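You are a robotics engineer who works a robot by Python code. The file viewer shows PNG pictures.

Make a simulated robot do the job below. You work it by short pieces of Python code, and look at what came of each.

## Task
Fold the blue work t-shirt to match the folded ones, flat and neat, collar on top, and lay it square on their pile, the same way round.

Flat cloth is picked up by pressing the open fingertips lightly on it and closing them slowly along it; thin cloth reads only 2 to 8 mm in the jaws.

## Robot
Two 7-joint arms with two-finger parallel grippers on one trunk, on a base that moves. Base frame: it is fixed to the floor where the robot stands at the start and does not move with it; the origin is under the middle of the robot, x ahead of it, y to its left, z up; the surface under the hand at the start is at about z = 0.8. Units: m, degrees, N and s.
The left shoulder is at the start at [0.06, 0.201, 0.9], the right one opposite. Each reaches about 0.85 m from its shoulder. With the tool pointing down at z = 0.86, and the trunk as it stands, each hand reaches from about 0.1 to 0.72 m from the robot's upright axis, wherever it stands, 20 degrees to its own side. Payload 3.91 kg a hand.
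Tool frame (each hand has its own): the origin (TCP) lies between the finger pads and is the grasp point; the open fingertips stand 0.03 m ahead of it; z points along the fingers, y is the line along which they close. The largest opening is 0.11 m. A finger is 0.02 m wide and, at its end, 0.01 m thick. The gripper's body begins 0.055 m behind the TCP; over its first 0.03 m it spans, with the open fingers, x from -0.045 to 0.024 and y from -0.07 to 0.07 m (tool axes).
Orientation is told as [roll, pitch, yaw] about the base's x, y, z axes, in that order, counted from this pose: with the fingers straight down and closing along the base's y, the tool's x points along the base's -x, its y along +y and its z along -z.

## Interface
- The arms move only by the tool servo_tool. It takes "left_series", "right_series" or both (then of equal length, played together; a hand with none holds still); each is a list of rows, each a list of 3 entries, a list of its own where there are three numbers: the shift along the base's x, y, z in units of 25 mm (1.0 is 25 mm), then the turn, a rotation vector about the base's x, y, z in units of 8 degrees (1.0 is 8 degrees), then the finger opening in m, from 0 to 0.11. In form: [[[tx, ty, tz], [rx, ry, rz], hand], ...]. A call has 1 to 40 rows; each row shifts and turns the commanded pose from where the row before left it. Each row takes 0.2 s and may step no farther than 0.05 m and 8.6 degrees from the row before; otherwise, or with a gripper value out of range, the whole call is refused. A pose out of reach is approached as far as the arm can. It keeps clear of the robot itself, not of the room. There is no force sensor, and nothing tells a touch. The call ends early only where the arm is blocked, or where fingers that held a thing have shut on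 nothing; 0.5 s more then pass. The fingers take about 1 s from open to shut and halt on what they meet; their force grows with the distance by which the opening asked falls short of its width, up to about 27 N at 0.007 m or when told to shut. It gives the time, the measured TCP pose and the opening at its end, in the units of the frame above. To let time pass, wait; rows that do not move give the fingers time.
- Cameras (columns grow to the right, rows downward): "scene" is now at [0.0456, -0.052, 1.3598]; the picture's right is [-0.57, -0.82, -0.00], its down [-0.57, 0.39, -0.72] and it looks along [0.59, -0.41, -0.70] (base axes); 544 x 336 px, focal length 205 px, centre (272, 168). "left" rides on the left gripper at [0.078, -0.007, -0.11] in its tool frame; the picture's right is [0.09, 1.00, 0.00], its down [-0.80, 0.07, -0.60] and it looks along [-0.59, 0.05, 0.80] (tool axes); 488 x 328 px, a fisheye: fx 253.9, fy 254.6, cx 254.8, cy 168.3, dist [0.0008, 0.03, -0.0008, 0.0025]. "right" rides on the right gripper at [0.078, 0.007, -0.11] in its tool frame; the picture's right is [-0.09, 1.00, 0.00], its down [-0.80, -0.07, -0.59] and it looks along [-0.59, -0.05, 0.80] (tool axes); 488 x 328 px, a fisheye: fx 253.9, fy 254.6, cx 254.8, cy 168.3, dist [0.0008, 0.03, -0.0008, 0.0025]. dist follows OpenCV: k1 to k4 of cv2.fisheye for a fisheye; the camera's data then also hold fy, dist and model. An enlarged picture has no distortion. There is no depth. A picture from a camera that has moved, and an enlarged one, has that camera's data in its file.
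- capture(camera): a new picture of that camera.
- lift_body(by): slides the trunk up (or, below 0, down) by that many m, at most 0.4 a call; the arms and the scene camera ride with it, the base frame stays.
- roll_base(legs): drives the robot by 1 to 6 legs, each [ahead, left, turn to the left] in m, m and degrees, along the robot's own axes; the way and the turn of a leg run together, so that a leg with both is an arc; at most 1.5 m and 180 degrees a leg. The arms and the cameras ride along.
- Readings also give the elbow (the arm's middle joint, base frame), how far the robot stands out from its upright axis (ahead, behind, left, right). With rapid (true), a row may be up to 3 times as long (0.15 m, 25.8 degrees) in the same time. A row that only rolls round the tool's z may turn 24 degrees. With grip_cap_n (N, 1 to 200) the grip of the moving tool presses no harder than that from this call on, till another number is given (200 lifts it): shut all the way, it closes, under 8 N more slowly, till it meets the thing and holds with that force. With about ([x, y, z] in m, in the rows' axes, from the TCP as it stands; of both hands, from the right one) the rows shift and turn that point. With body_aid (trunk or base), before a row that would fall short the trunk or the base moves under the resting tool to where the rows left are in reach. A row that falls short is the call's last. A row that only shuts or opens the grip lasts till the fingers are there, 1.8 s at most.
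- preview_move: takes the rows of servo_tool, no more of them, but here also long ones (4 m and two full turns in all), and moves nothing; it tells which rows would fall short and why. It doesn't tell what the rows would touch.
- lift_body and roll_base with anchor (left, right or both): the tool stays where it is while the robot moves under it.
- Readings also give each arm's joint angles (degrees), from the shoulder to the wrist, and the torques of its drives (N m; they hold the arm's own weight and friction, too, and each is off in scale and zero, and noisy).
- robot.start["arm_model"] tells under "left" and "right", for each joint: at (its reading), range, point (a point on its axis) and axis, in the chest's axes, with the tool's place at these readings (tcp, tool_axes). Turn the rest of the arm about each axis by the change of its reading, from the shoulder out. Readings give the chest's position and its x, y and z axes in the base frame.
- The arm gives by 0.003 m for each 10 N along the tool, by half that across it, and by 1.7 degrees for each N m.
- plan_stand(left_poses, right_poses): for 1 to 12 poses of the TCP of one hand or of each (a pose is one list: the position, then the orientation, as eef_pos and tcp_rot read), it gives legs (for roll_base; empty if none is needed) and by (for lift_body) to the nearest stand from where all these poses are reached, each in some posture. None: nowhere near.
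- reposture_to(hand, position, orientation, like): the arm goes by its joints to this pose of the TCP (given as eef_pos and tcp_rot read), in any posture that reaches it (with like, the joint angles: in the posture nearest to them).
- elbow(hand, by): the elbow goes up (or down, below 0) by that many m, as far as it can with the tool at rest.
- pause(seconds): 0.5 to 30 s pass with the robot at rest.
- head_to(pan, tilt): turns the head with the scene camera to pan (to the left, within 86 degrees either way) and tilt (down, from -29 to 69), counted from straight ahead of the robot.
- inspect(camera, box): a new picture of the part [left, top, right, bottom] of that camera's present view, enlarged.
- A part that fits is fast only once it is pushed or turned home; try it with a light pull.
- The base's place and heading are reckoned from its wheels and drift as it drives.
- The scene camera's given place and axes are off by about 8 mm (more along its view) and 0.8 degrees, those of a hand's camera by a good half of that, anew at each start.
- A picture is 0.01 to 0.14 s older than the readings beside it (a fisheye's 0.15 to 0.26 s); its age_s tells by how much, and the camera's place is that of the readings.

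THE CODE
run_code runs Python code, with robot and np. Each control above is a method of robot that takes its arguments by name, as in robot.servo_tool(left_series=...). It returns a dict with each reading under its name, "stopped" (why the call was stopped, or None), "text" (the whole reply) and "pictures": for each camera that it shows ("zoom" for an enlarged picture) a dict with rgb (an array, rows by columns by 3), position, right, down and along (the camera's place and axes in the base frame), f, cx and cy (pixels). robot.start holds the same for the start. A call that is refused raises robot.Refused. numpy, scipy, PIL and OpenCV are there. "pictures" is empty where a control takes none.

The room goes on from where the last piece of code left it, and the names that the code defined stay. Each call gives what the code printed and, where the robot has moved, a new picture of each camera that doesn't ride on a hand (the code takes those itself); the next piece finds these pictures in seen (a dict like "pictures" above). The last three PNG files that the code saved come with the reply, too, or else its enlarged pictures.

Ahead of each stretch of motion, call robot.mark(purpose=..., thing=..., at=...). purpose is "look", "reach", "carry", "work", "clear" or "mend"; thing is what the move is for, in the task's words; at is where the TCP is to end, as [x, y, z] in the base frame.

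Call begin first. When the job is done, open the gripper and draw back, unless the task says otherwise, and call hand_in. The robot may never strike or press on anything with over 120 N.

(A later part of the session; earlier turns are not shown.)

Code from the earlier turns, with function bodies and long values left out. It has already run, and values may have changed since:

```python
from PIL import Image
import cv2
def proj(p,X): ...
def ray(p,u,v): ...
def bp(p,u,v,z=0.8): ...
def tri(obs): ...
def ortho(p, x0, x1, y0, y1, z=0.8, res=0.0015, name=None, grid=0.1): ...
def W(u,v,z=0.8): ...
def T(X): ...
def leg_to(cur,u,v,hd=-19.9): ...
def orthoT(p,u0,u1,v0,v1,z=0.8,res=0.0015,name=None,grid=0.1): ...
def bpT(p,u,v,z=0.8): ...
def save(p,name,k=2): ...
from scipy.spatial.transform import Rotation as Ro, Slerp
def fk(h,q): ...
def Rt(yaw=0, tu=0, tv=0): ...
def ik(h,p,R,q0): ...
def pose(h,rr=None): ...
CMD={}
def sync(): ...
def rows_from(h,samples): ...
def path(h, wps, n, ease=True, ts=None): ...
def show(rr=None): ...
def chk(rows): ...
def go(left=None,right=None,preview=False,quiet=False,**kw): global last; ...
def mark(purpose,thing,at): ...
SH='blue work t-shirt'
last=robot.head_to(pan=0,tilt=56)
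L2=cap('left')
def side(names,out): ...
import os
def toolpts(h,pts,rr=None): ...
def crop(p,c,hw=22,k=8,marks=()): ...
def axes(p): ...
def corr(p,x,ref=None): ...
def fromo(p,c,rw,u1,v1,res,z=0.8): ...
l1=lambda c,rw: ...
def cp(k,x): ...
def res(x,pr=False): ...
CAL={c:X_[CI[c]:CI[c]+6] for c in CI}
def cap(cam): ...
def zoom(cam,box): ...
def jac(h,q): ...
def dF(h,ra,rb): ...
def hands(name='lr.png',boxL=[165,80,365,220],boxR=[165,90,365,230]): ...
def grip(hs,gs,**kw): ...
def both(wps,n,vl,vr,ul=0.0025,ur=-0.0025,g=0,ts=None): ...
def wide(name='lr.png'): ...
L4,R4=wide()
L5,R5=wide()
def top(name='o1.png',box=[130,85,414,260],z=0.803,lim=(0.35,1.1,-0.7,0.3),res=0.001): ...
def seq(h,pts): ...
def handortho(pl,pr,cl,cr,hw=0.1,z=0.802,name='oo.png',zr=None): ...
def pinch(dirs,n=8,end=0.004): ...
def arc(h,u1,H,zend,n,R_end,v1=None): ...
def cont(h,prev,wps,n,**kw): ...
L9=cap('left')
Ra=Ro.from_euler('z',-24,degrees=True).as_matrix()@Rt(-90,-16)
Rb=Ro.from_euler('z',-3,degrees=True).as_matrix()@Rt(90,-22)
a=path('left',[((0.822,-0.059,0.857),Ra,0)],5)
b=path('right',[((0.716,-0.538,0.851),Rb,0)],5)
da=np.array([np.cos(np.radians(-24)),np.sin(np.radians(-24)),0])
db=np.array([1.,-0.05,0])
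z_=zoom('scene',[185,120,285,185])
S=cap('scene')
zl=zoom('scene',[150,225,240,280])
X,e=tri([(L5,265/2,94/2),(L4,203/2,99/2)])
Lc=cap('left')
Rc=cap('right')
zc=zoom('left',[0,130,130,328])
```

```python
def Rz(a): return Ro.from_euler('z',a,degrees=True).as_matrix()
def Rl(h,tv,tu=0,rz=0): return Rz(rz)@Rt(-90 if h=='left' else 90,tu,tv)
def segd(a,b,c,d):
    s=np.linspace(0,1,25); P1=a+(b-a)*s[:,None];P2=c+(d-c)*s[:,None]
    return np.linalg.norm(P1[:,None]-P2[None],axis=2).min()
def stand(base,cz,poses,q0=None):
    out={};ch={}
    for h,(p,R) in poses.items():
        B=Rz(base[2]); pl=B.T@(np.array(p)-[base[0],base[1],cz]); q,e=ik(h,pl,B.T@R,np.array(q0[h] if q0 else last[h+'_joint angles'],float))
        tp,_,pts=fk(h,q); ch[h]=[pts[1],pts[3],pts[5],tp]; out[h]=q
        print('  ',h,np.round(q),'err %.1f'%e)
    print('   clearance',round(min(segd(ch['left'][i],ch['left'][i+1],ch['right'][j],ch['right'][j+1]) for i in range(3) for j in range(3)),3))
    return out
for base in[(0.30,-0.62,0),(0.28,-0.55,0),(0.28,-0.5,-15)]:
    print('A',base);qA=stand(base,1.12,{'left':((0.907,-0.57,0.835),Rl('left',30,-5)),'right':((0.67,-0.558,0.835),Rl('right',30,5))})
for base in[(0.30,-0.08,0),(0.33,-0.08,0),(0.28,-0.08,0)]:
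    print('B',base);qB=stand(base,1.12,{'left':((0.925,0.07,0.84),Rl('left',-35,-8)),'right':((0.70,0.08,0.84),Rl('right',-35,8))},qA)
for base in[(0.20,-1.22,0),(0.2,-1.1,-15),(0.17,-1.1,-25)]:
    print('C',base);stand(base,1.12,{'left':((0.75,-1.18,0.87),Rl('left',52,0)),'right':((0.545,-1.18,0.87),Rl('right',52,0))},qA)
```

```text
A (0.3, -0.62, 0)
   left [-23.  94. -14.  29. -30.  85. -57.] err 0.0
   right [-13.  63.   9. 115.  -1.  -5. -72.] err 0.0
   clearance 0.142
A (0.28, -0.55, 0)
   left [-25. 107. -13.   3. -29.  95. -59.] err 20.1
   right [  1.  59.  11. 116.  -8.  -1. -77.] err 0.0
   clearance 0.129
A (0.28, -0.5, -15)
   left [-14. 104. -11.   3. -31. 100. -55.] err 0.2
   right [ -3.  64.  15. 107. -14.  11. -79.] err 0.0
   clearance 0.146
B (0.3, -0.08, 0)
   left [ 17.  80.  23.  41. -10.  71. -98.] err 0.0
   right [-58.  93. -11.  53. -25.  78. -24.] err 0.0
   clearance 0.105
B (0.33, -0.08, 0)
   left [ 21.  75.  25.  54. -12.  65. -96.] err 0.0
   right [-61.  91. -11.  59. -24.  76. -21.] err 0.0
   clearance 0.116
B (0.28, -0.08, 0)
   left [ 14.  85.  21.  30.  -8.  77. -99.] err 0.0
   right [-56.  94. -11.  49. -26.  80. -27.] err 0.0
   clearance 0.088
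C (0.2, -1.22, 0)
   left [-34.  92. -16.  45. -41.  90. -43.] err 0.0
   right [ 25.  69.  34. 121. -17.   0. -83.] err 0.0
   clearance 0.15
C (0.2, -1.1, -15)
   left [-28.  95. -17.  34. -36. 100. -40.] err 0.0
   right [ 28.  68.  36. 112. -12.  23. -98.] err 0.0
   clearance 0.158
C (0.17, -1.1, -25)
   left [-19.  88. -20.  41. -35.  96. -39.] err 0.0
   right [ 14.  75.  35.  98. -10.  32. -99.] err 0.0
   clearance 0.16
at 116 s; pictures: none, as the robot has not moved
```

```python
for base,cz in[((0.36,-0.08,0),1.14),((0.38,-0.08,0),1.14),((0.36,-0.10,-10),1.14)]:
    print('B',base);qB=stand(base,cz,{'left':((0.925,0.07,0.84),Rl('left',-33,-8)),'right':((0.70,0.08,0.84),Rl('right',-35,9))},qA)
for base in[(0.36,-0.6,0),(0.33,-0.6,0)]:
    print('A',base);stand(base,1.14,{'left':((0.907,-0.57,0.835),Rl('left',30,-5)),'right':((0.67,-0.558,0.835),Rl('right',30,5))})
S=cap('scene')
zB=zoom('scene',[290,115,400,200]);save(zB,'zb.png')
Rw=cap('right')
orthoT(Rw,0.62,0.96,-0.66,-0.4,z=0.806,res=0.0005,name='o3.png',grid=0.02);
```

```text
B (0.36, -0.08, 0)
   left [ 23.  73.  25.  63. -16.  58. -94.] err 0.0
   right [-65.  92. -11.  63. -23.  72. -18.] err 0.0
   clearance 0.116
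B (0.38, -0.08, 0)
   left [ 25.  71.  26.  70. -18.  54. -93.] err 0.0
   right [-67.  91. -10.  66. -22.  71. -16.] err 0.0
   clearance 0.114
B (0.36, -0.1, -10)
   left [ 38.  65.  25.  72. -14.  54. -98.] err 0.0
   right [-70.  99.  -6.  48. -25.  80. -22.] err 0.0
   clearance 0.104
A (0.36, -0.6, 0)
   left [-29.  88. -15.  50. -27.  74. -47.] err 0.0
   right [-11.  67.   9. 125.  -0. -19. -75.] err 0.0
   clearance 0.159
A (0.33, -0.6, 0)
   left [-26.  93. -14.  37. -28.  80. -51.] err 0.0
   right [-10.  66.   9. 120.  -2. -13. -75.] err 0.0
   clearance 0.156
at 116 s; pictures: zb.png, o3.png
```

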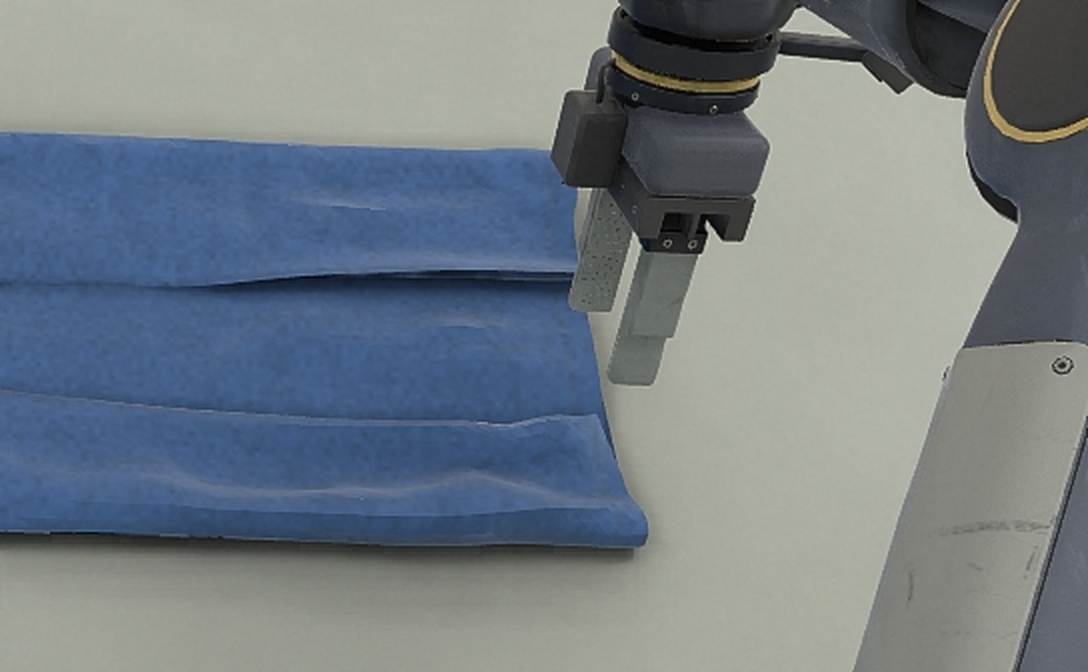

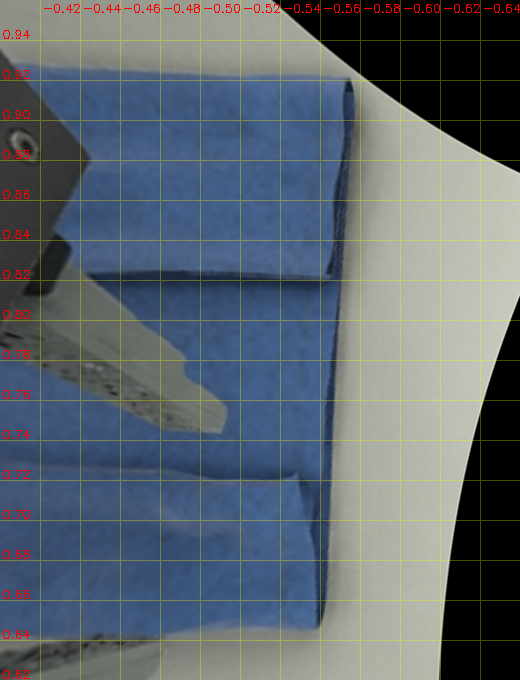

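```python
def emu(seqs):
    # seqs: list of (base,cz,poseL,poseR)
    cur=T(np.r_[last['robot x, y, heading'][:2],0]); cz0=last['chest position'][2]; a=[];b=[]
    for base,cz,pl,pr in seqs:
        off=np.array([cur[0]-base[0],cur[1]-base[1],cz0-cz])
        a.append((np.array(pl[0])+off,pl[1],0.04)); b.append((np.array(pr[0])+off,pr[1],0.04))
    print(robot.preview_move(left_series=rows_from('left',a),right_series=rows_from('right',b))['text'])
for dv,bB in[(0,(0.35,-0.08)),(-0.12,(0.35,-0.08))]:
    A=(0.35,-0.62)
    emu([(A,1.13,((0.907,-0.57,0.9),Rl('left',30,-5)),((0.67,-0.558,0.9),Rl('right',30,5))),
     (A,1.13,((0.907,-0.57,0.835),Rl('left',30,-5)),((0.67,-0.558,0.835),Rl('right',30,5))),
     (A,1.13,((0.895,-0.50,1.04),Rl('left',0,-5)),((0.69,-0.49,1.04),Rl('right',0,5))),
     (bB,1.13,((0.91,0.04+dv,1.0),Rl('left',-15,-5)),((0.705,0.05+dv,1.0),Rl('right',-15,5))),
     (bB,1.13,((0.915,0.07+dv,0.86),Rl('left',-35,-5)),((0.71,0.08+dv,0.86),Rl('right',-35,5))),
     (bB,1.13,((0.925,0.07+dv,0.838),Rl('left',-35,-9)),((0.70,0.08+dv,0.838),Rl('right',-35,9)))])
```

```text
every row is in reach
every row is in reach
at 116 s; pictures: scene
```

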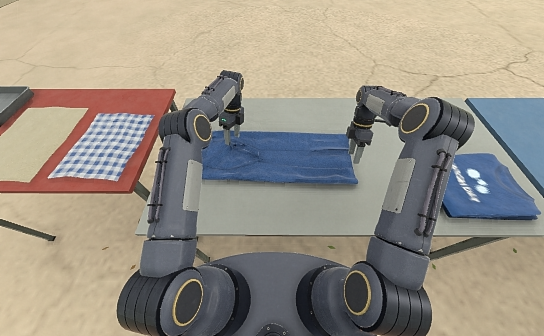

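```python
A=(0.35,-0.62)
emu([(A,1.13,((0.80,-0.57,0.9),Rl('left',0,0)),((0.72,-0.57,0.9),Rl('right',0,0)))])
bB=(0.35,-0.08)
for dv in(0.05,0.1):
  emu([(A,1.13,((0.907,-0.57,0.9),Rl('left',30,-5)),((0.67,-0.558,0.9),Rl('right',30,5))),
     (A,1.13,((0.895,-0.50,1.04),Rl('left',0,-5)),((0.69,-0.49,1.04),Rl('right',0,5))),
     (bB,1.13,((0.91,0.04+dv,1.0),Rl('left',-15,-5)),((0.705,0.05+dv,1.0),Rl('right',-15,5))),
     (bB,1.13,((0.925,0.07+dv,0.838),Rl('left',-35,-9)),((0.70,0.08+dv,0.838),Rl('right',-35,9)))])
```

```text
every row is in reach
every row is in reach
every row is in reach
at 116 s; pictures: scene
```

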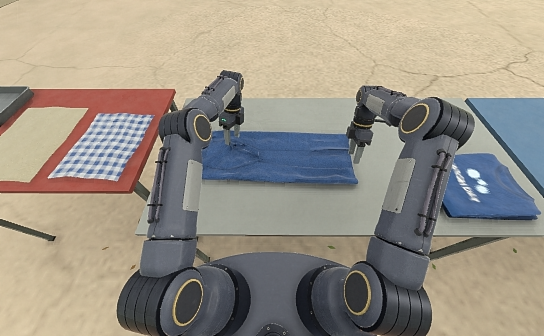

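```python
RAD=[0.058,0.05,0.05]
def clear_q(ql,qr):
    ch={}
    for h,q in(('left',ql),('right',qr)):
        tp,R,pts=fk(h,q); ch[h]=[pts[1],pts[3],pts[5],tp-0.07*R[:,2]]
    M=np.array([[segd(ch['left'][i],ch['left'][i+1],ch['right'][j],ch['right'][j+1])-RAD[i]-RAD[j] for j in range(3)] for i in range(3)])
    M[0,0]=max(M[0,0],0) ; k=np.unravel_index(M.argmin(),M.shape); return round(M.min(),3),tuple(int(x) for x in k)
def stand2(base,cz,poses,q0):
    out={};es=[]
    for h,(p,R) in poses.items():
        B=Rz(base[2]); pl=B.T@(np.array(p)-[base[0],base[1],cz]); out[h],e=ik(h,pl,B.T@R,np.array(q0[h],float)); es.append(round(e,1))
    return out,es,clear_q(out['left'],out['right'])
q0={'left':[0,70,0,60,-20,60,-90],'right':[-20,65,0,90,-20,40,-60]}
for dv in(0,-0.1,-0.15,-0.2):
  for base in[(0.35,-0.07,0),(0.35,-0.10,-12),(0.30,-0.07,0),(0.35,-0.12,12)]:
    o,es,c=stand2(base,1.13,{'left':((0.925,0.07+dv,0.84),Rl('left',-35,-8)),'right':((0.70,0.08+dv,0.84),Rl('right',-35,8))},q0)
    print(dv,base,es,c,np.round(o['left']),np.round(o['right']))
for base in[(0.35,-0.62,0),(0.35,-0.7,0),(0.33,-0.6,-12),(0.35,-0.55,-12)]:
    o,es,c=stand2(base,1.13,{'left':((0.90,-0.57,0.835),Rl('left',30,-5)),'right':((0.667,-0.555,0.835),Rl('right',30,5))},q0)
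    print('A',base,es,c,np.round(o['left']),np.round(o['right']))
```

```text
0 (0.35, -0.07, 0) [np.float64(0.0), np.float64(0.0)] (np.float64(0.007), (0, 1)) [  18.   72.   16.   61.   -3.   59. -100.] [-63.  90. -11.  64. -24.  72. -19.]
0 (0.35, -0.1, -12) [np.float64(0.0), np.float64(0.0)] (np.float64(-0.008), (0, 1)) [  35.   62.   15.   71.    0.   56. -107.] [-71. 100.  -6.  44. -25.  83. -24.]
0 (0.3, -0.07, 0) [np.float64(0.0), np.float64(0.0)] (np.float64(-0.003), (0, 1)) [  14.   81.   16.   41.   -3.   70. -100.] [-58.  93. -12.  55. -26.  76. -24.]
0 (0.35, -0.12, 12) [np.float64(0.0), np.float64(0.0)] (np.float64(-0.016), (0, 1)) [   7.   83.   17.   41.   -5.   72. -102.] [-56.  90. -12.  61. -21.  76. -16.]
-0.1 (0.35, -0.07, 0) [np.float64(0.0), np.float64(0.0)] (np.float64(0.027), (0, 1)) [  9.  76.  17.  61.  -3.  53. -92.] [-62.  81. -16.  88. -25.  56. -18.]
-0.1 (0.35, -0.1, -12) [np.float64(0.0), np.float64(0.0)] (np.float64(0.012), (0, 1)) [ 26.  65.  17.  74.  -1.  48. -98.] [-68.  87. -10.  73. -27.  65. -22.]
-0.1 (0.3, -0.07, 0) [np.float64(0.0), np.float64(0.0)] (np.float64(0.015), (0, 1)) [  6.  84.  17.  41.  -3.  65. -92.] [-56.  83. -17.  80. -27.  59. -23.]
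-0.1 (0.35, -0.12, 12) [np.float64(0.0), np.float64(0.0)] (np.float64(0.002), (0, 1)) [ -1.  85.  18.  45.  -5.  65. -95.] [-56.  81. -18.  86. -22.  59. -15.]
-0.15 (0.35, -0.07, 0) [np.float64(0.0), np.float64(0.0)] (np.float64(0.037), (0, 1)) [  4.  79.  18.  59.  -3.  51. -88.] [-61.  79. -21.  97. -26.  48. -19.]
-0.15 (0.35, -0.1, -12) [np.float64(0.0), np.float64(0.0)] (np.float64(0.028), (0, 1)) [ 21.  67.  17.  73.  -1.  45. -93.] [-67.  83. -13.  84. -29.  57. -22.]
-0.15 (0.3, -0.07, 0) [np.float64(0.0), np.float64(0.0)] (np.float64(0.022), (0, 1)) [  1.  87.  17.  38.  -3.  64. -88.] [-55.  80. -21.  89. -29.  51. -24.]
-0.15 (0.35, -0.12, 12) [np.float64(0.0), np.float64(0.0)] (np.float64(0.009), (0, 1)) [ -5.  87.  19.  44.  -4.  63. -91.] [-57.  78. -21.  97. -22.  51. -16.]
-0.2 (0.35, -0.07, 0) [np.float64(0.0), np.float64(0.0)] (np.float64(0.043), (0, 1)) [ -2.  82.  18.  55.  -3.  51. -84.] [-61.  77. -26. 105. -26.  39. -21.]
-0.2 (0.35, -0.1, -12) [np.float64(0.0), np.float64(0.0)] (np.float64(0.043), (0, 1)) [ 15.  70.  17.  71.  -1.  43. -88.] [-66.  81. -17.  93. -30.  50. -22.]
-0.2 (0.3, -0.07, 0) [np.float64(0.0), np.float64(0.0)] (np.float64(0.024), (0, 1)) [ -4.  91.  18.  32.  -2.  64. -85.] [-55.  78. -26.  97. -29.  44. -25.]
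-0.2 (0.35, -0.12, 12) [np.float64(0.0), np.float64(0.0)] (np.float64(0.013), (0, 1)) [-10.  90.  19.  41.  -4.  62. -87.] [-57.  76. -26. 106. -22.  42. -18.]
A (0.35, -0.62, 0) [np.float64(0.0), np.float64(0.0)] (np.float64(0.048), (1, 1)) [-28.  86. -16.  53. -28.  72. -48.] [-21.  65.   4. 122. -12. -16. -56.]
A (0.35, -0.7, 0) [np.float64(0.0), np.float64(0.0)] (np.float64(0.034), (0, 1)) [-24.  79. -19.  64. -30.  63. -52.] [-34.  70.   5. 112.  -5. -12. -50.]
A (0.33, -0.6, -12) [np.float64(0.0), np.float64(0.0)] (np.float64(0.078), (1, 1)) [-20.  80. -19.  59. -26.  69. -47.] [-22.  68.   9. 113. -17.  -5. -58.]
A (0.35, -0.55, -12) [np.float64(0.0), np.float64(0.0)] (np.float64(0.086), (1, 1)) [-24.  83. -17.  57. -24.  72. -43.] [-15.  65.   8. 120. -21.  -8. -61.]
at 116 s; pictures: none, as the robot has not moved
```

```python
def tcp_for(low,R,w=0.0):
    # TCP such that the lowest edge of the fingertips (mid-way between the jaws) is at low
    x=R[:,0]; s=-1 if x[2]>0 else 1
    return np.array(low,float)-R@np.array([s*0.0095,0,0.03])
def roll(u,v,hd=None):
    global last
    cur=last['robot x, y, heading']; lg=leg_to(cur,u,v,cur[2] if hd is None else hd)
    old={h:(pose(h),CMD[h][:]) for h in('left','right')}
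    last=robot.roll_base(legs=[lg]); resync(old); print('leg',np.round(lg,3),'at',np.round(T(np.r_[last['robot x, y, heading'][:2],0])[:2],4)); show()
    if last['stopped']: print(last['text'])
def resync(old):
    for h in('left','right'):
        (p0,Ra),c=old[h]; p1,Rb=pose(h); D=Rb@Ra.T
        CMD[h]=[p1+D@(c[0]-p0),D@c[1],c[2]]
def lift(by):
    global last
    old={h:(pose(h),CMD[h][:]) for h in('left','right')}
    last=robot.lift_body(by=by); resync(old)
mark('reach',SH,(0.90,-0.57,0.87))
lift(0.05)
roll(0.35,-0.53)
HL=Rl('left',30,-5,-2.3);HR=Rl('right',30,5,-2.3)
pL=tcp_for((0.903,-0.561,0.845),HL);pR=tcp_for((0.665,-0.546,0.845),HR);print(pL,pR)
a=path('left',[(pL,HL,0.042)],12);b=path('right',[((0.72,-0.64,0.94),Rl('right',15,0,-2.3),0.05),(pR,HR,0.042)],12)
go(a,b,preview=True)
q={h:np.array(last[h+'_joint angles']) for h in('left','right')}
def sim(a,b,step=2):
    cur=T(np.r_[last['robot x, y, heading'][:2],0]);hd=last['robot x, y, heading'][2]+19.9
    q={h:np.array(last[h+'_joint angles']) for h in('left','right')};o=[]
    for i in list(range(0,len(a),step))+[len(a)-1]:
        q,es,c=stand2((cur[0],cur[1],hd),last['chest position'][2],{'left':a[i][:2],'right':b[i][:2]},q);o.append((float(c[0]),float(max(es))))
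    print(o,np.round(q['left']),np.round(q['right']))
sim(a,b)
```

```text
leg [ 0.162 -0.304  0.   ] at [ 0.3511 -0.5293]
left [ 0.9834 -0.3667  0.9669] cmd [ 0.9857 -0.368   0.9663] rot err 0.3 w 0.0605 q [-6.7, 73.4, -2.9, 32.2, -21.2, 92.9, -103.0] tq [-8.95, -14.62, 1.83, -7.36, -0.02, 0.07, -0.08]
right [ 0.8919 -0.8439  0.9619] cmd [ 0.8939 -0.8461  0.9603] rot err 0.2 w 0.0601 q [9.2, 56.3, -1.9, 57.7, -19.6, 85.7, -88.9] tq [-5.98, -18.53, 1.69, -5.09, 0.02, 0.44, 0.01]
stopped None clock 120.0 base [0.15, -0.6172, -20.5] chest [0.1528, -0.6173, 1.131]
[ 0.90534305 -0.5678152   0.8756319 ] [ 0.66211792 -0.55260534  0.8756319 ]
{'left_series': (np.float64(0.0234), np.float64(3.7)), 'right_series': (np.float64(0.0415), np.float64(5.06))}
every row is in reach
[(0.287, 0.0), (0.276, 0.0), (0.198, 0.0), (0.134, 0.0), (0.092, 0.0), (0.076, 0.0), (0.071, 0.0)] [-34.  91. -14.  37. -25.  86. -50.] [ -5.  52.   7. 134. -14. -13. -66.]
at 120 s; pictures: scene
```

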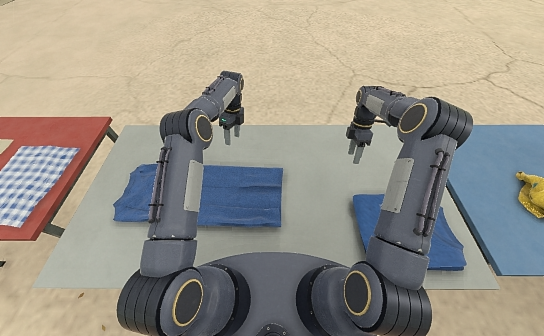

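```python
zs=zoom('scene',[100,140,320,250])
orthoT(zs,0.55,1.05,-0.7,0.25,z=0.805,res=0.0009,name='o1.png',grid=0.05)
zB=zoom('scene',[230,155,330,235]);
orthoT(zB,0.62,0.96,-0.66,-0.4,z=0.805,res=0.0005,name='o3.png',grid=0.02);
```

```text
at 120 s; pictures: o1.png, o3.png
```

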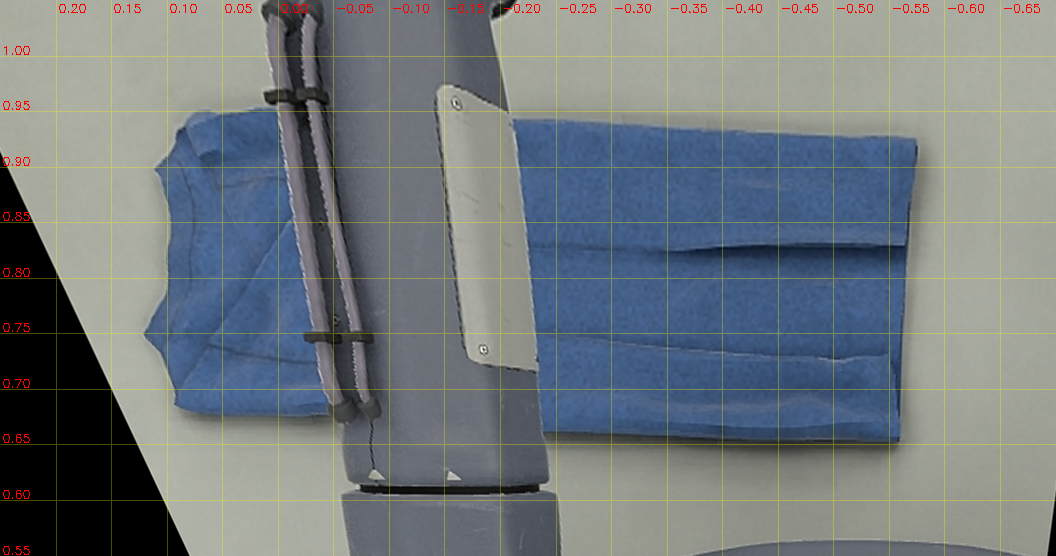

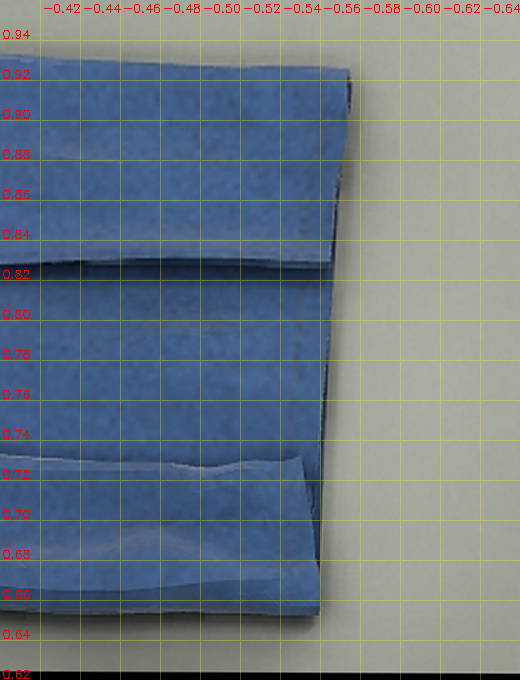

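```python
pL=tcp_for((0.906,-0.557,0.826),HL);pR=tcp_for((0.669,-0.542,0.826),HR)
a=path('left',[(pL+[0,0,0.035],HL,0.044),(pL,HL,0.043)],14);b=path('right',[((0.72,-0.63,0.94),Rl('right',18,0,-2.3),0.05),(pR+[0,0,0.025],HR,0.043),(pR,HR,0.043)],14)
go(a,b,preview=True);go(a,b)
La,Ra_=wide()
def foot(pl,pr,cl,cr,hw=0.07,z=0.805,name='oo.png'):
    ims=[]
    for p,c,h in((pl,cl,'left'),(pr,cr,'right')):
        res=hw*2/700
        orthoT(p,c[0]-hw,c[0]+hw,c[1]-hw,c[1]+hw,z=z,res=res,name='t.png',grid=0.02); im=np.array(Image.open('t.png'));os.remove('t.png')
        pp,R=pose(h); w=last[h+'_gripper_width']/2; sx=-1 if R[2,0]>0 else 1
        for s in(-1,1):
            q=np.array([pp+R@np.array([sx*0.0095,s*(w+t),0.03]) for t in(0,0.01)]); print(h,np.round(q[0],4))
            cv2.polylines(im,[np.c_[(c[1]+hw-q[:,1])/res,(c[0]+hw-q[:,0])/res].astype(np.int32)],True,(255,0,0),3)
        ims.append(im[:700,:700])
    Image.fromarray(np.hstack(ims)).save(name)
foot(La,Ra_,(0.906,-0.55),(0.669,-0.54))
```

```text
{'left_series': (np.float64(0.0335), np.float64(3.56)), 'right_series': (np.float64(0.0416), np.float64(3.97))}
every row is in reach
left [ 0.9059 -0.5621  0.8571] cmd [ 0.9083 -0.5638  0.8566] rot err 0.5 w 0.0432 q [-33.0, 92.0, -13.2, 37.1, -25.9, 84.2, -49.4] tq [-7.71, -14.09, 0.43, -6.81, -0.15, 0.19, -0.06]
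right [ 0.6644 -0.5455  0.8589] cmd [ 0.6661 -0.5486  0.8566] rot err 0.2 w 0.0432 q [-6.3, 55.9, 5.5, 132.4, -15.1, -16.4, -64.1] tq [-3.96, -12.21, 2.68, 0.08, -0.09, -0.23, 0.08]
stopped None clock 124.0 base [0.15, -0.6172, -20.5] chest [0.1518, -0.617, 1.131]
left [ 0.8818 -0.5554  0.8283]
left [ 0.9248 -0.5552  0.8247]
right [ 0.6888 -0.5408  0.8299]
right [ 0.6459 -0.537   0.8266]
at 124 s; pictures: scene, lr.png, oo.png
```

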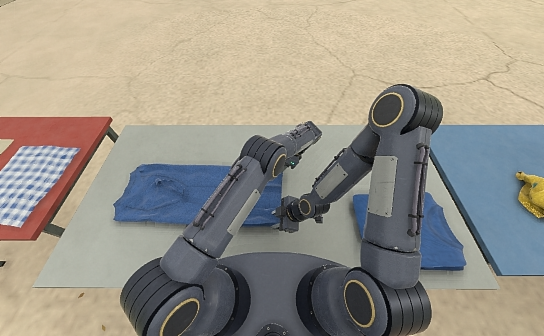

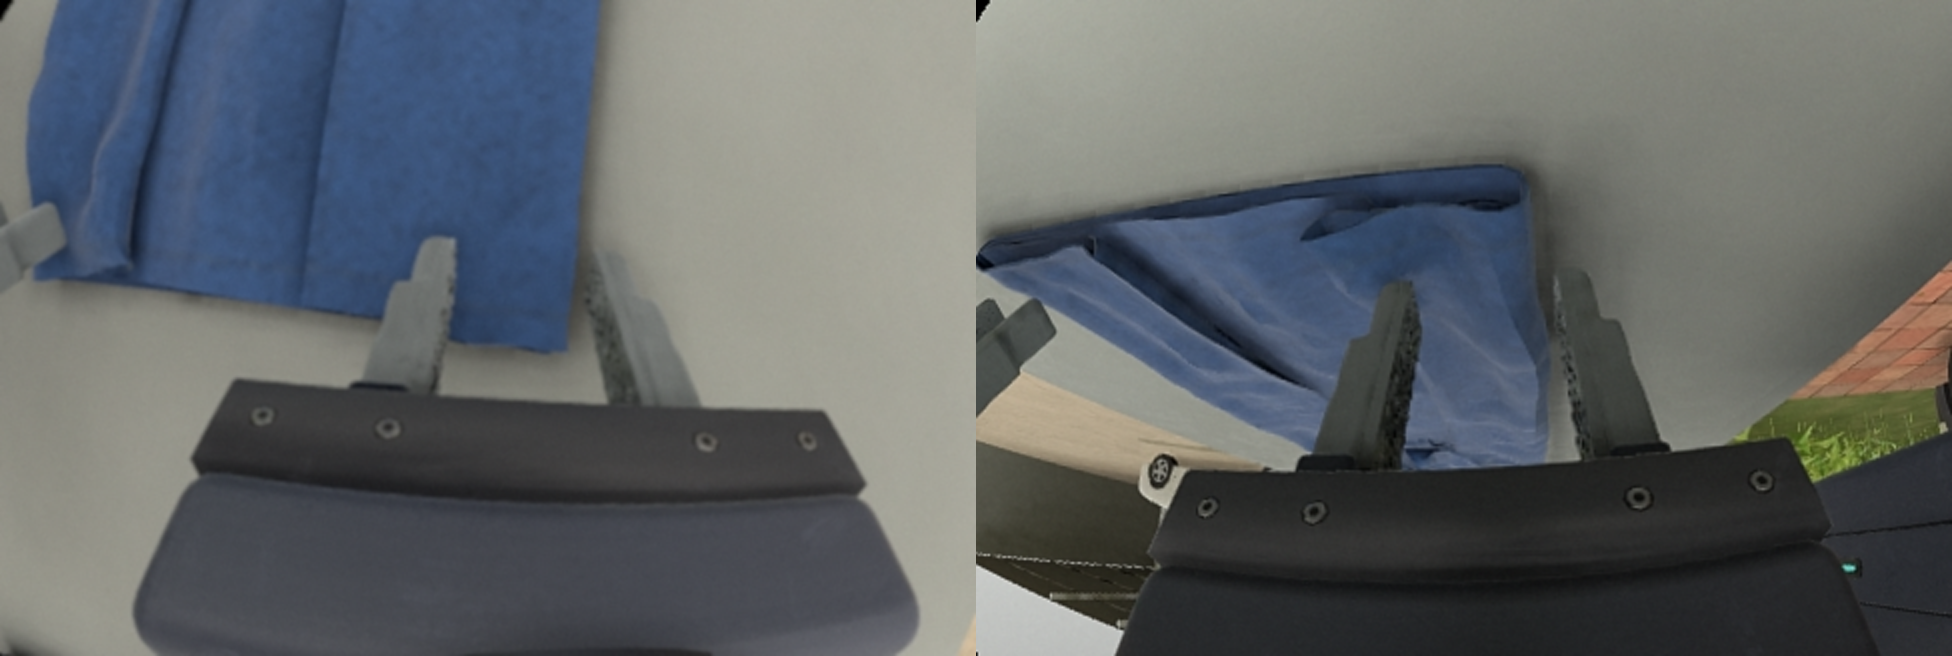

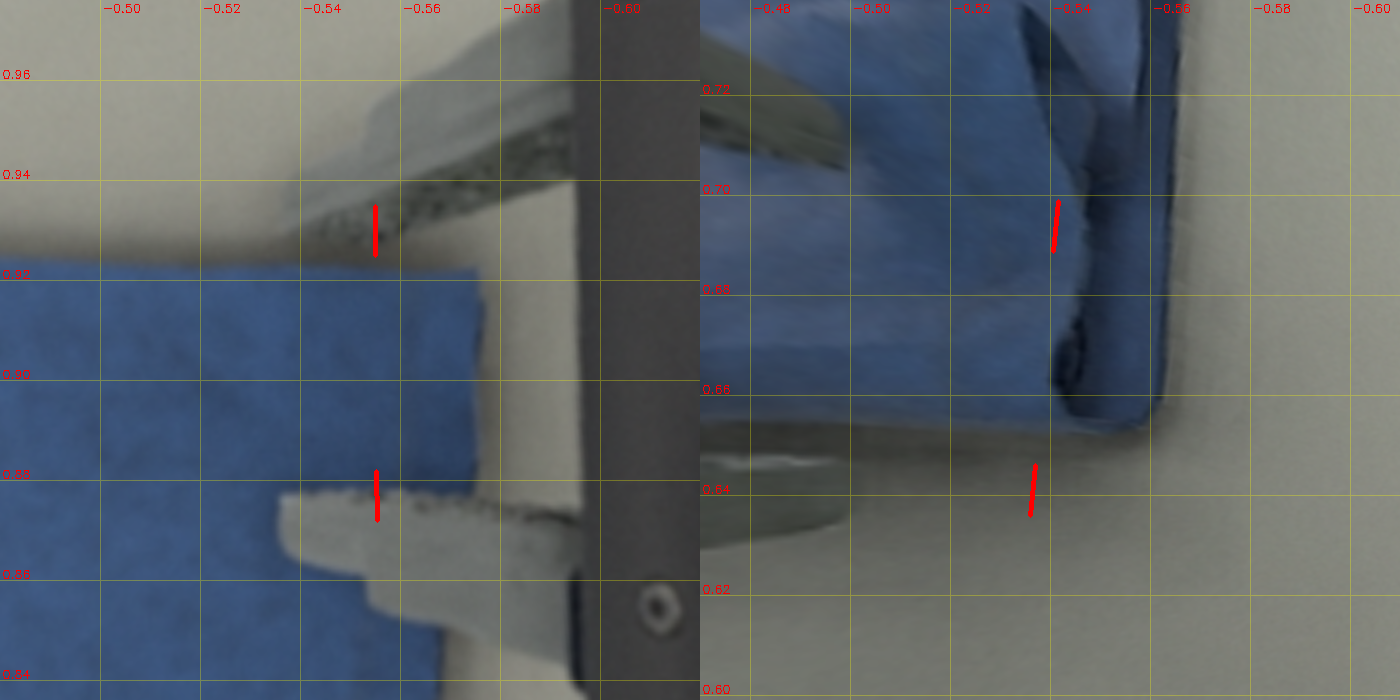

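```python
pL=tcp_for((0.907,-0.559,0.8005),HL);pR=tcp_for((0.671,-0.545,0.799),HR)
r0=last
go(path('left',[(pL,HL,0.043)],5),path('right',[(pR,HR,0.043)],5))
print([dF(h,r0,last) for h in('left','right')])
def yd(R,sgn):
    y=R[:,1]; return y*np.sign(y[0])*sgn
mark('work',SH,tuple(pL))
pinch({'left':yd(HL,-0.9),'right':yd(HR,0.9)},n=9,end=0.008)
hands(boxL=[150,60,380,230],boxR=[150,60,380,240]);
```

```text
left [ 0.9072 -0.5639  0.8333] cmd [ 0.9093 -0.5658  0.8311] rot err 0.5 w 0.0432 q [-31.9, 96.0, -13.2, 33.1, -26.0, 84.1, -49.4] tq [-6.22, -12.98, 0.53, -6.64, -0.06, 0.03, -0.08]
right [ 0.666  -0.5485  0.8335] cmd [ 0.6681 -0.5516  0.8296] rot err 0.5 w 0.0432 q [-4.5, 61.0, 4.1, 130.4, -17.0, -19.5, -65.4] tq [-3.0, -10.82, 0.97, 0.86, 0.06, 0.0, 0.08]
stopped None clock 125.4 base [0.15, -0.6172, -20.5] chest [0.1515, -0.6168, 1.1312]
[array([-1.4, -1. ,  3.1]), array([1.1, 2.5, 4.4])]
left [ 0.8915 -0.5642  0.835 ] cmd [ 0.8936 -0.5659  0.8323] rot err 0.3 w 0.004 q [-33.6, 92.7, -13.0, 40.8, -25.9, 80.5, -46.8] tq [-7.23, -12.98, 1.08, -5.91, 0.05, -0.04, -0.04]
right [ 0.6817 -0.5502  0.8349] cmd [ 0.6838 -0.5529  0.8308] rot err 0.4 w 0.0043 q [-2.6, 60.0, 5.4, 127.8, -18.6, -15.4, -65.0] tq [-3.56, -11.22, 1.54, 0.35, 0.01, 0.02, 0.02]
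stopped None clock 128.6 base [0.15, -0.6172, -20.5] chest [0.1515, -0.6169, 1.131]
at 129 s; pictures: scene, lr.png
```

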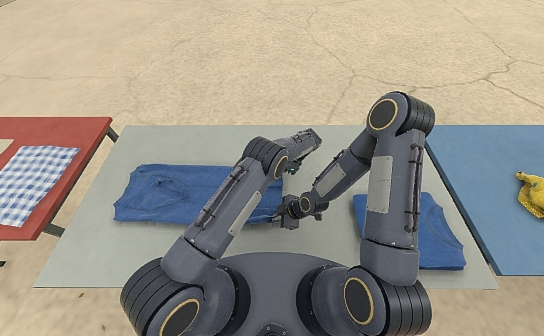

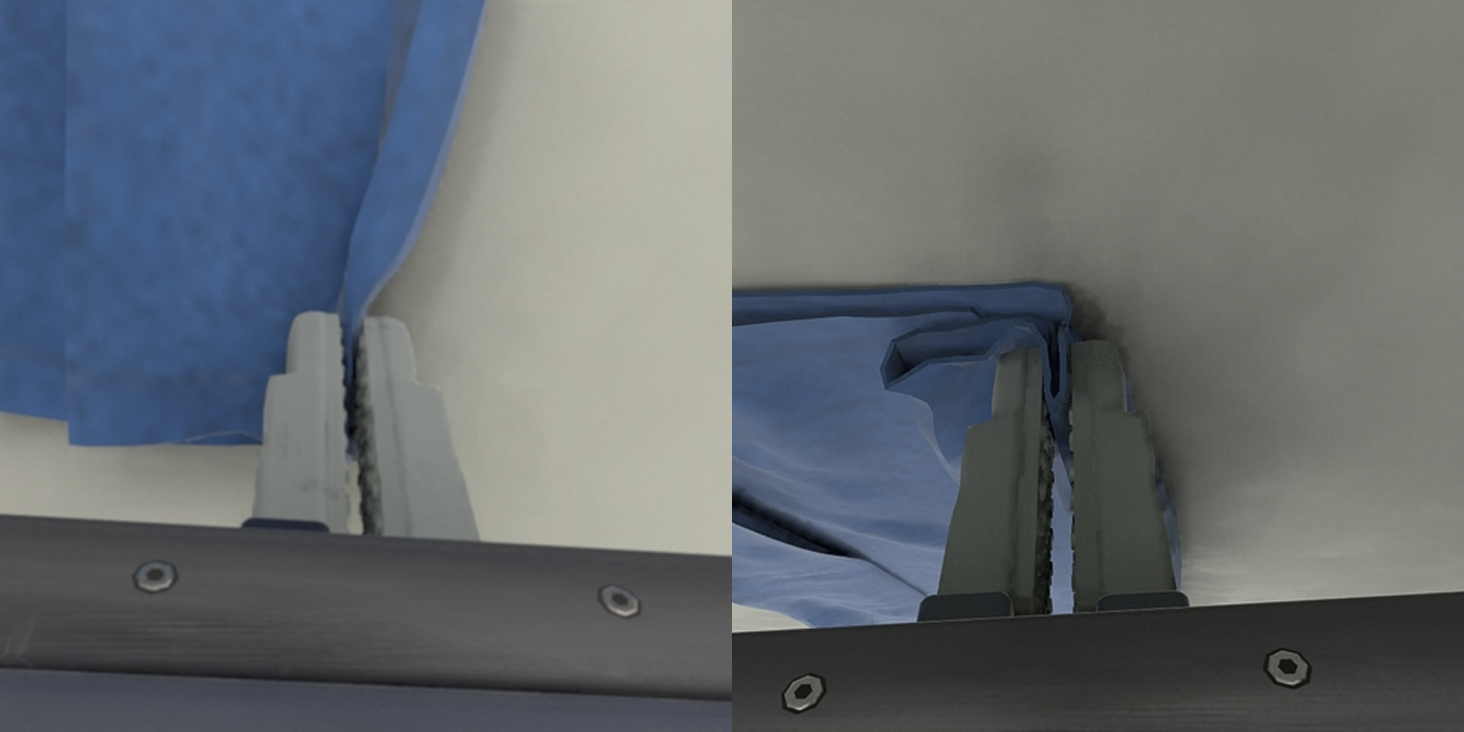

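```python
show()
pL0=CMD['left'][0].copy();pR0=CMD['right'][0].copy()
def pair(wps,n,spread=0.0,rz=-2.3,tu=5,**kw):
    a=path('left',[(pL0+[du+spread,dv,dz],Rl('left',tv,-tu,rz),0) for du,dv,dz,tv in wps],n,**kw)
    b=path('right',[(pR0+[du-spread,dv,dz],Rl('right',tv,tu,rz),0) for du,dv,dz,tv in wps],n,**kw)
    return a,b
a,b=pair([(-0.001,-0.03,0.045,24),(-0.003,-0.09,0.10,10),(-0.004,-0.11,0.155,0)],14,spread=0.001)
go(a,b,preview=True);sim(a,b)
mark('work',SH,tuple(a[-1][0]))
go(a,b)
wide()
zs=zoom('scene',[130,120,370,268]);save(zs,'zs.png')
orthoT(zs,0.55,1.05,-0.7,0.15,z=0.805,res=0.0009,name='o1.png',grid=0.05);
```

```text
left [ 0.8915 -0.5642  0.835 ] cmd [ 0.8936 -0.5659  0.8323] rot err 0.3 w 0.004 q [-33.6, 92.7, -13.0, 40.8, -25.9, 80.5, -46.8] tq [-7.23, -12.98, 1.08, -5.91, 0.05, -0.04, -0.04]
right [ 0.6817 -0.5502  0.8349] cmd [ 0.6838 -0.5529  0.8308] rot err 0.4 w 0.0043 q [-2.6, 60.0, 5.4, 127.8, -18.6, -15.4, -65.0] tq [-3.56, -11.22, 1.54, 0.35, 0.01, 0.02, 0.02]
stopped None clock 128.6 base [0.15, -0.6172, -20.5] chest [0.1515, -0.6169, 1.131]
{'left_series': (np.float64(0.0169), np.float64(2.78)), 'right_series': (np.float64(0.0169), np.float64(2.78))}
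every row is in reach
[(0.057, 0.0), (0.06, 0.0), (0.063, 0.0), (0.064, 0.0), (0.064, 0.0), (0.063, 0.0), (0.061, 0.0), (0.061, 0.0)] [-34.  76.   0.  41. -14.  79. -52.] [-39.  24. -23. 131. -24.  29. -50.]
left [ 0.8891 -0.6745  0.9888] cmd [ 0.8906 -0.6759  0.9873] rot err 0.4 w 0.004 q [-34.4, 75.3, 0.7, 42.2, -14.2, 78.8, -51.4] tq [-7.68, -14.39, 3.23, -7.71, 0.24, -0.26, -0.08]
right [ 0.6768 -0.6611  0.9882] cmd [ 0.6788 -0.6629  0.9858] rot err 0.5 w 0.0043 q [-44.6, 24.2, -28.6, 132.2, -19.4, 28.7, -53.7] tq [-2.07, -5.86, 0.78, -3.84, -0.04, -0.01, -0.05]
stopped None clock 135.4 base [0.15, -0.6172, -20.5] chest [0.1514, -0.6169, 1.131]
at 136 s; pictures: scene, lr.png, zs.png, o1.png
```

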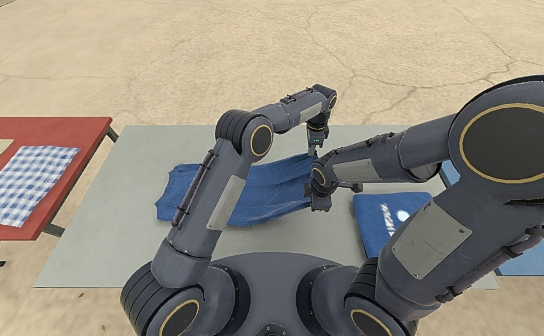

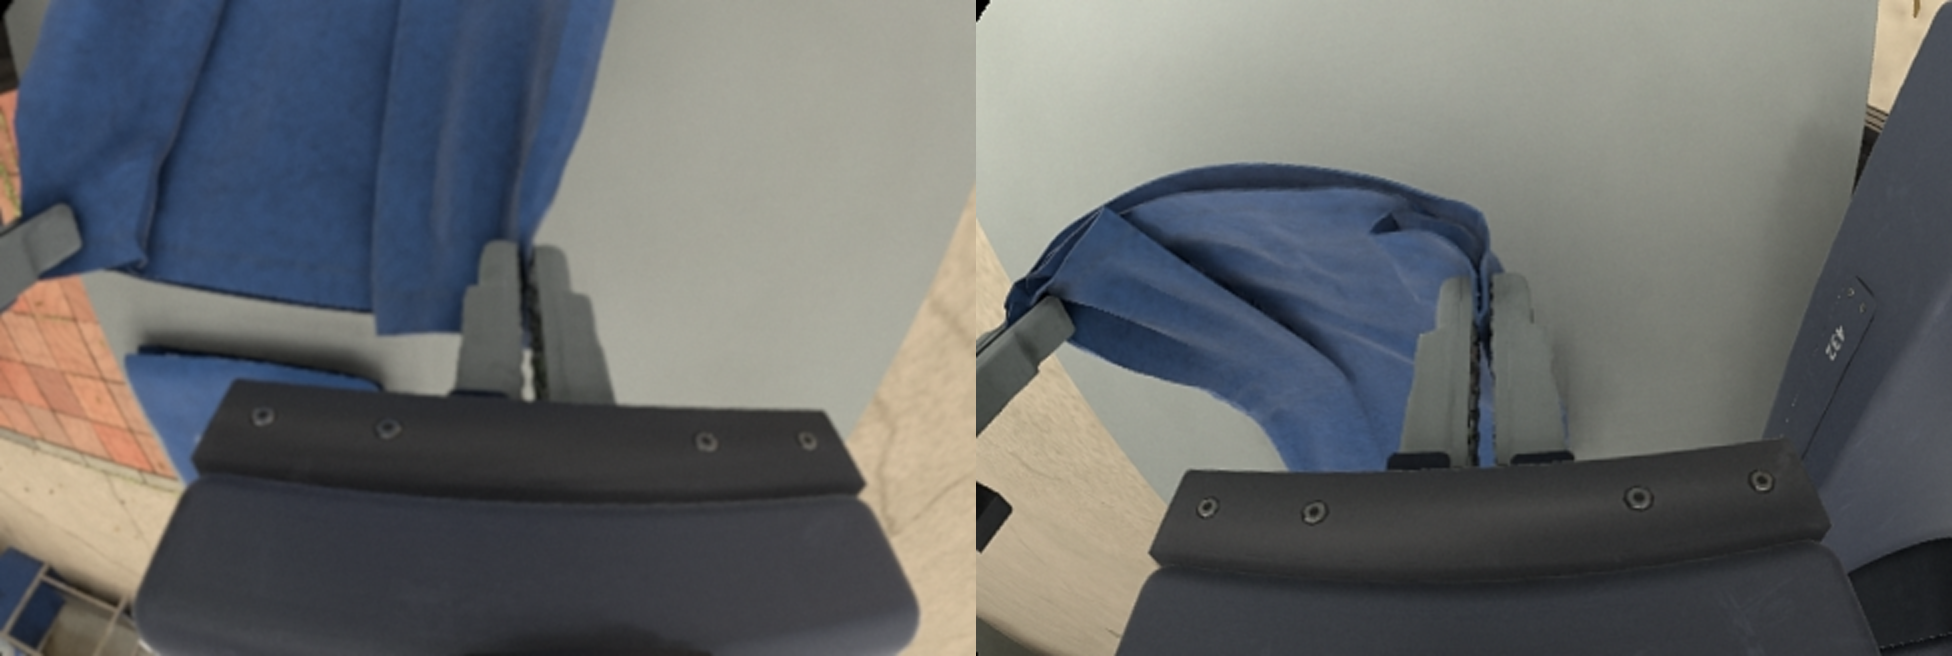

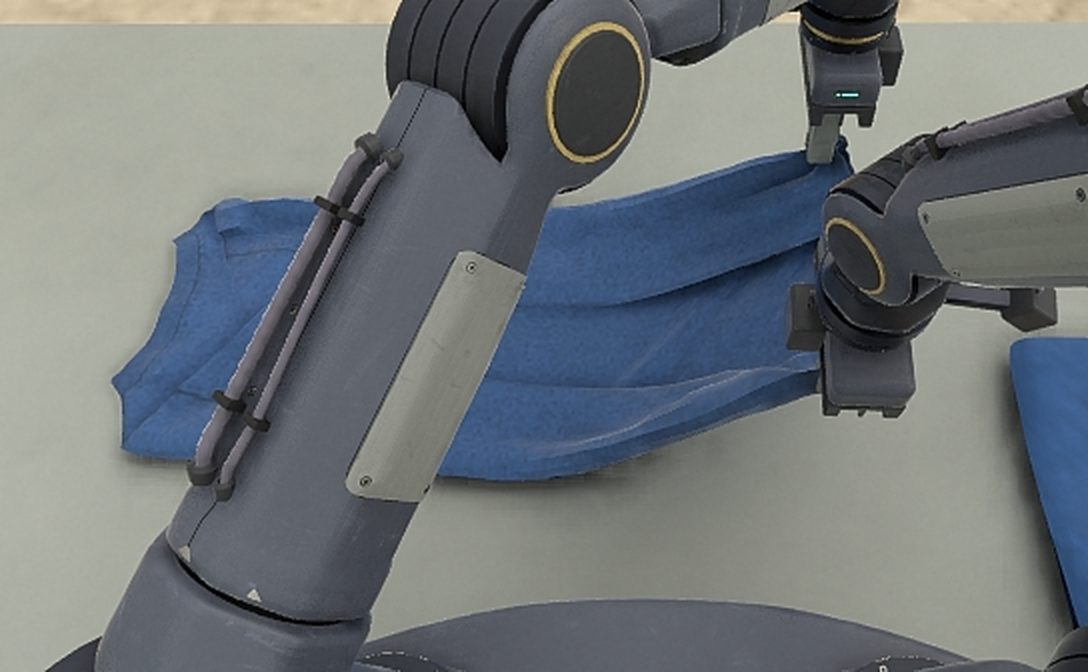

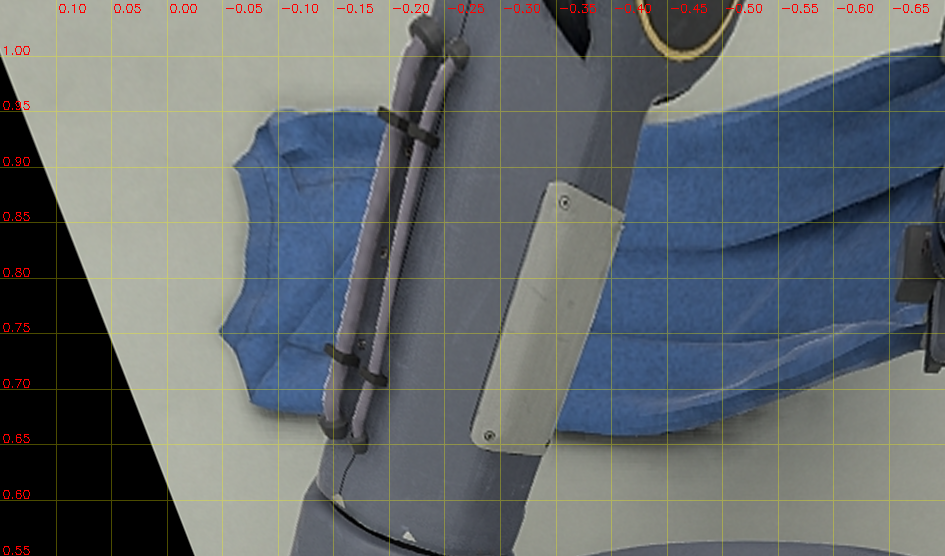

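```python
a,b=pair([(-0.003,-0.075,0.15,-24)],6,spread=0.002)
sim(a,b)
mark('work',SH,(0.92,-0.106,0.86))
go(a,b,quiet=True)
roll(0.367,-0.095)
wide()
zs=zoom('scene',[200,120,440,268]);save(zs,'zs.png')
orthoT(zs,0.55,1.05,-0.6,0.15,z=0.805,res=0.0009,name='o1.png',grid=0.05);
```

```text
[(0.062, 0.0), (0.068, 0.0), (0.075, 0.0), (0.076, 0.0)] [-18.  65.  12.  63.  -6.  56. -65.] [-63.  44. -32. 121. -23.  45. -35.]
leg [0.011 0.434 0.   ] at [ 0.3723 -0.0949]
left [ 0.907  -0.2115  0.9833] cmd [ 0.9089 -0.2137  0.9821] rot err 0.4 w 0.004 q [-18.4, 64.0, 11.5, 64.3, -5.4, 56.2, -64.6] tq [-6.85, -13.12, 4.4, -6.33, 0.35, -0.25, -0.09]
right [ 0.6938 -0.1959  0.983 ] cmd [ 0.6956 -0.199   0.9809] rot err 0.4 w 0.0043 q [-63.2, 43.0, -31.2, 121.8, -23.9, 45.7, -34.4] tq [-2.73, -8.7, -0.38, -3.75, -0.16, 0.41, 0.01]
stopped None clock 140.7 base [0.3178, -0.216, -20.5] chest [0.3144, -0.2173, 1.1309]
at 141 s; pictures: scene, lr.png, zs.png, o1.png
```

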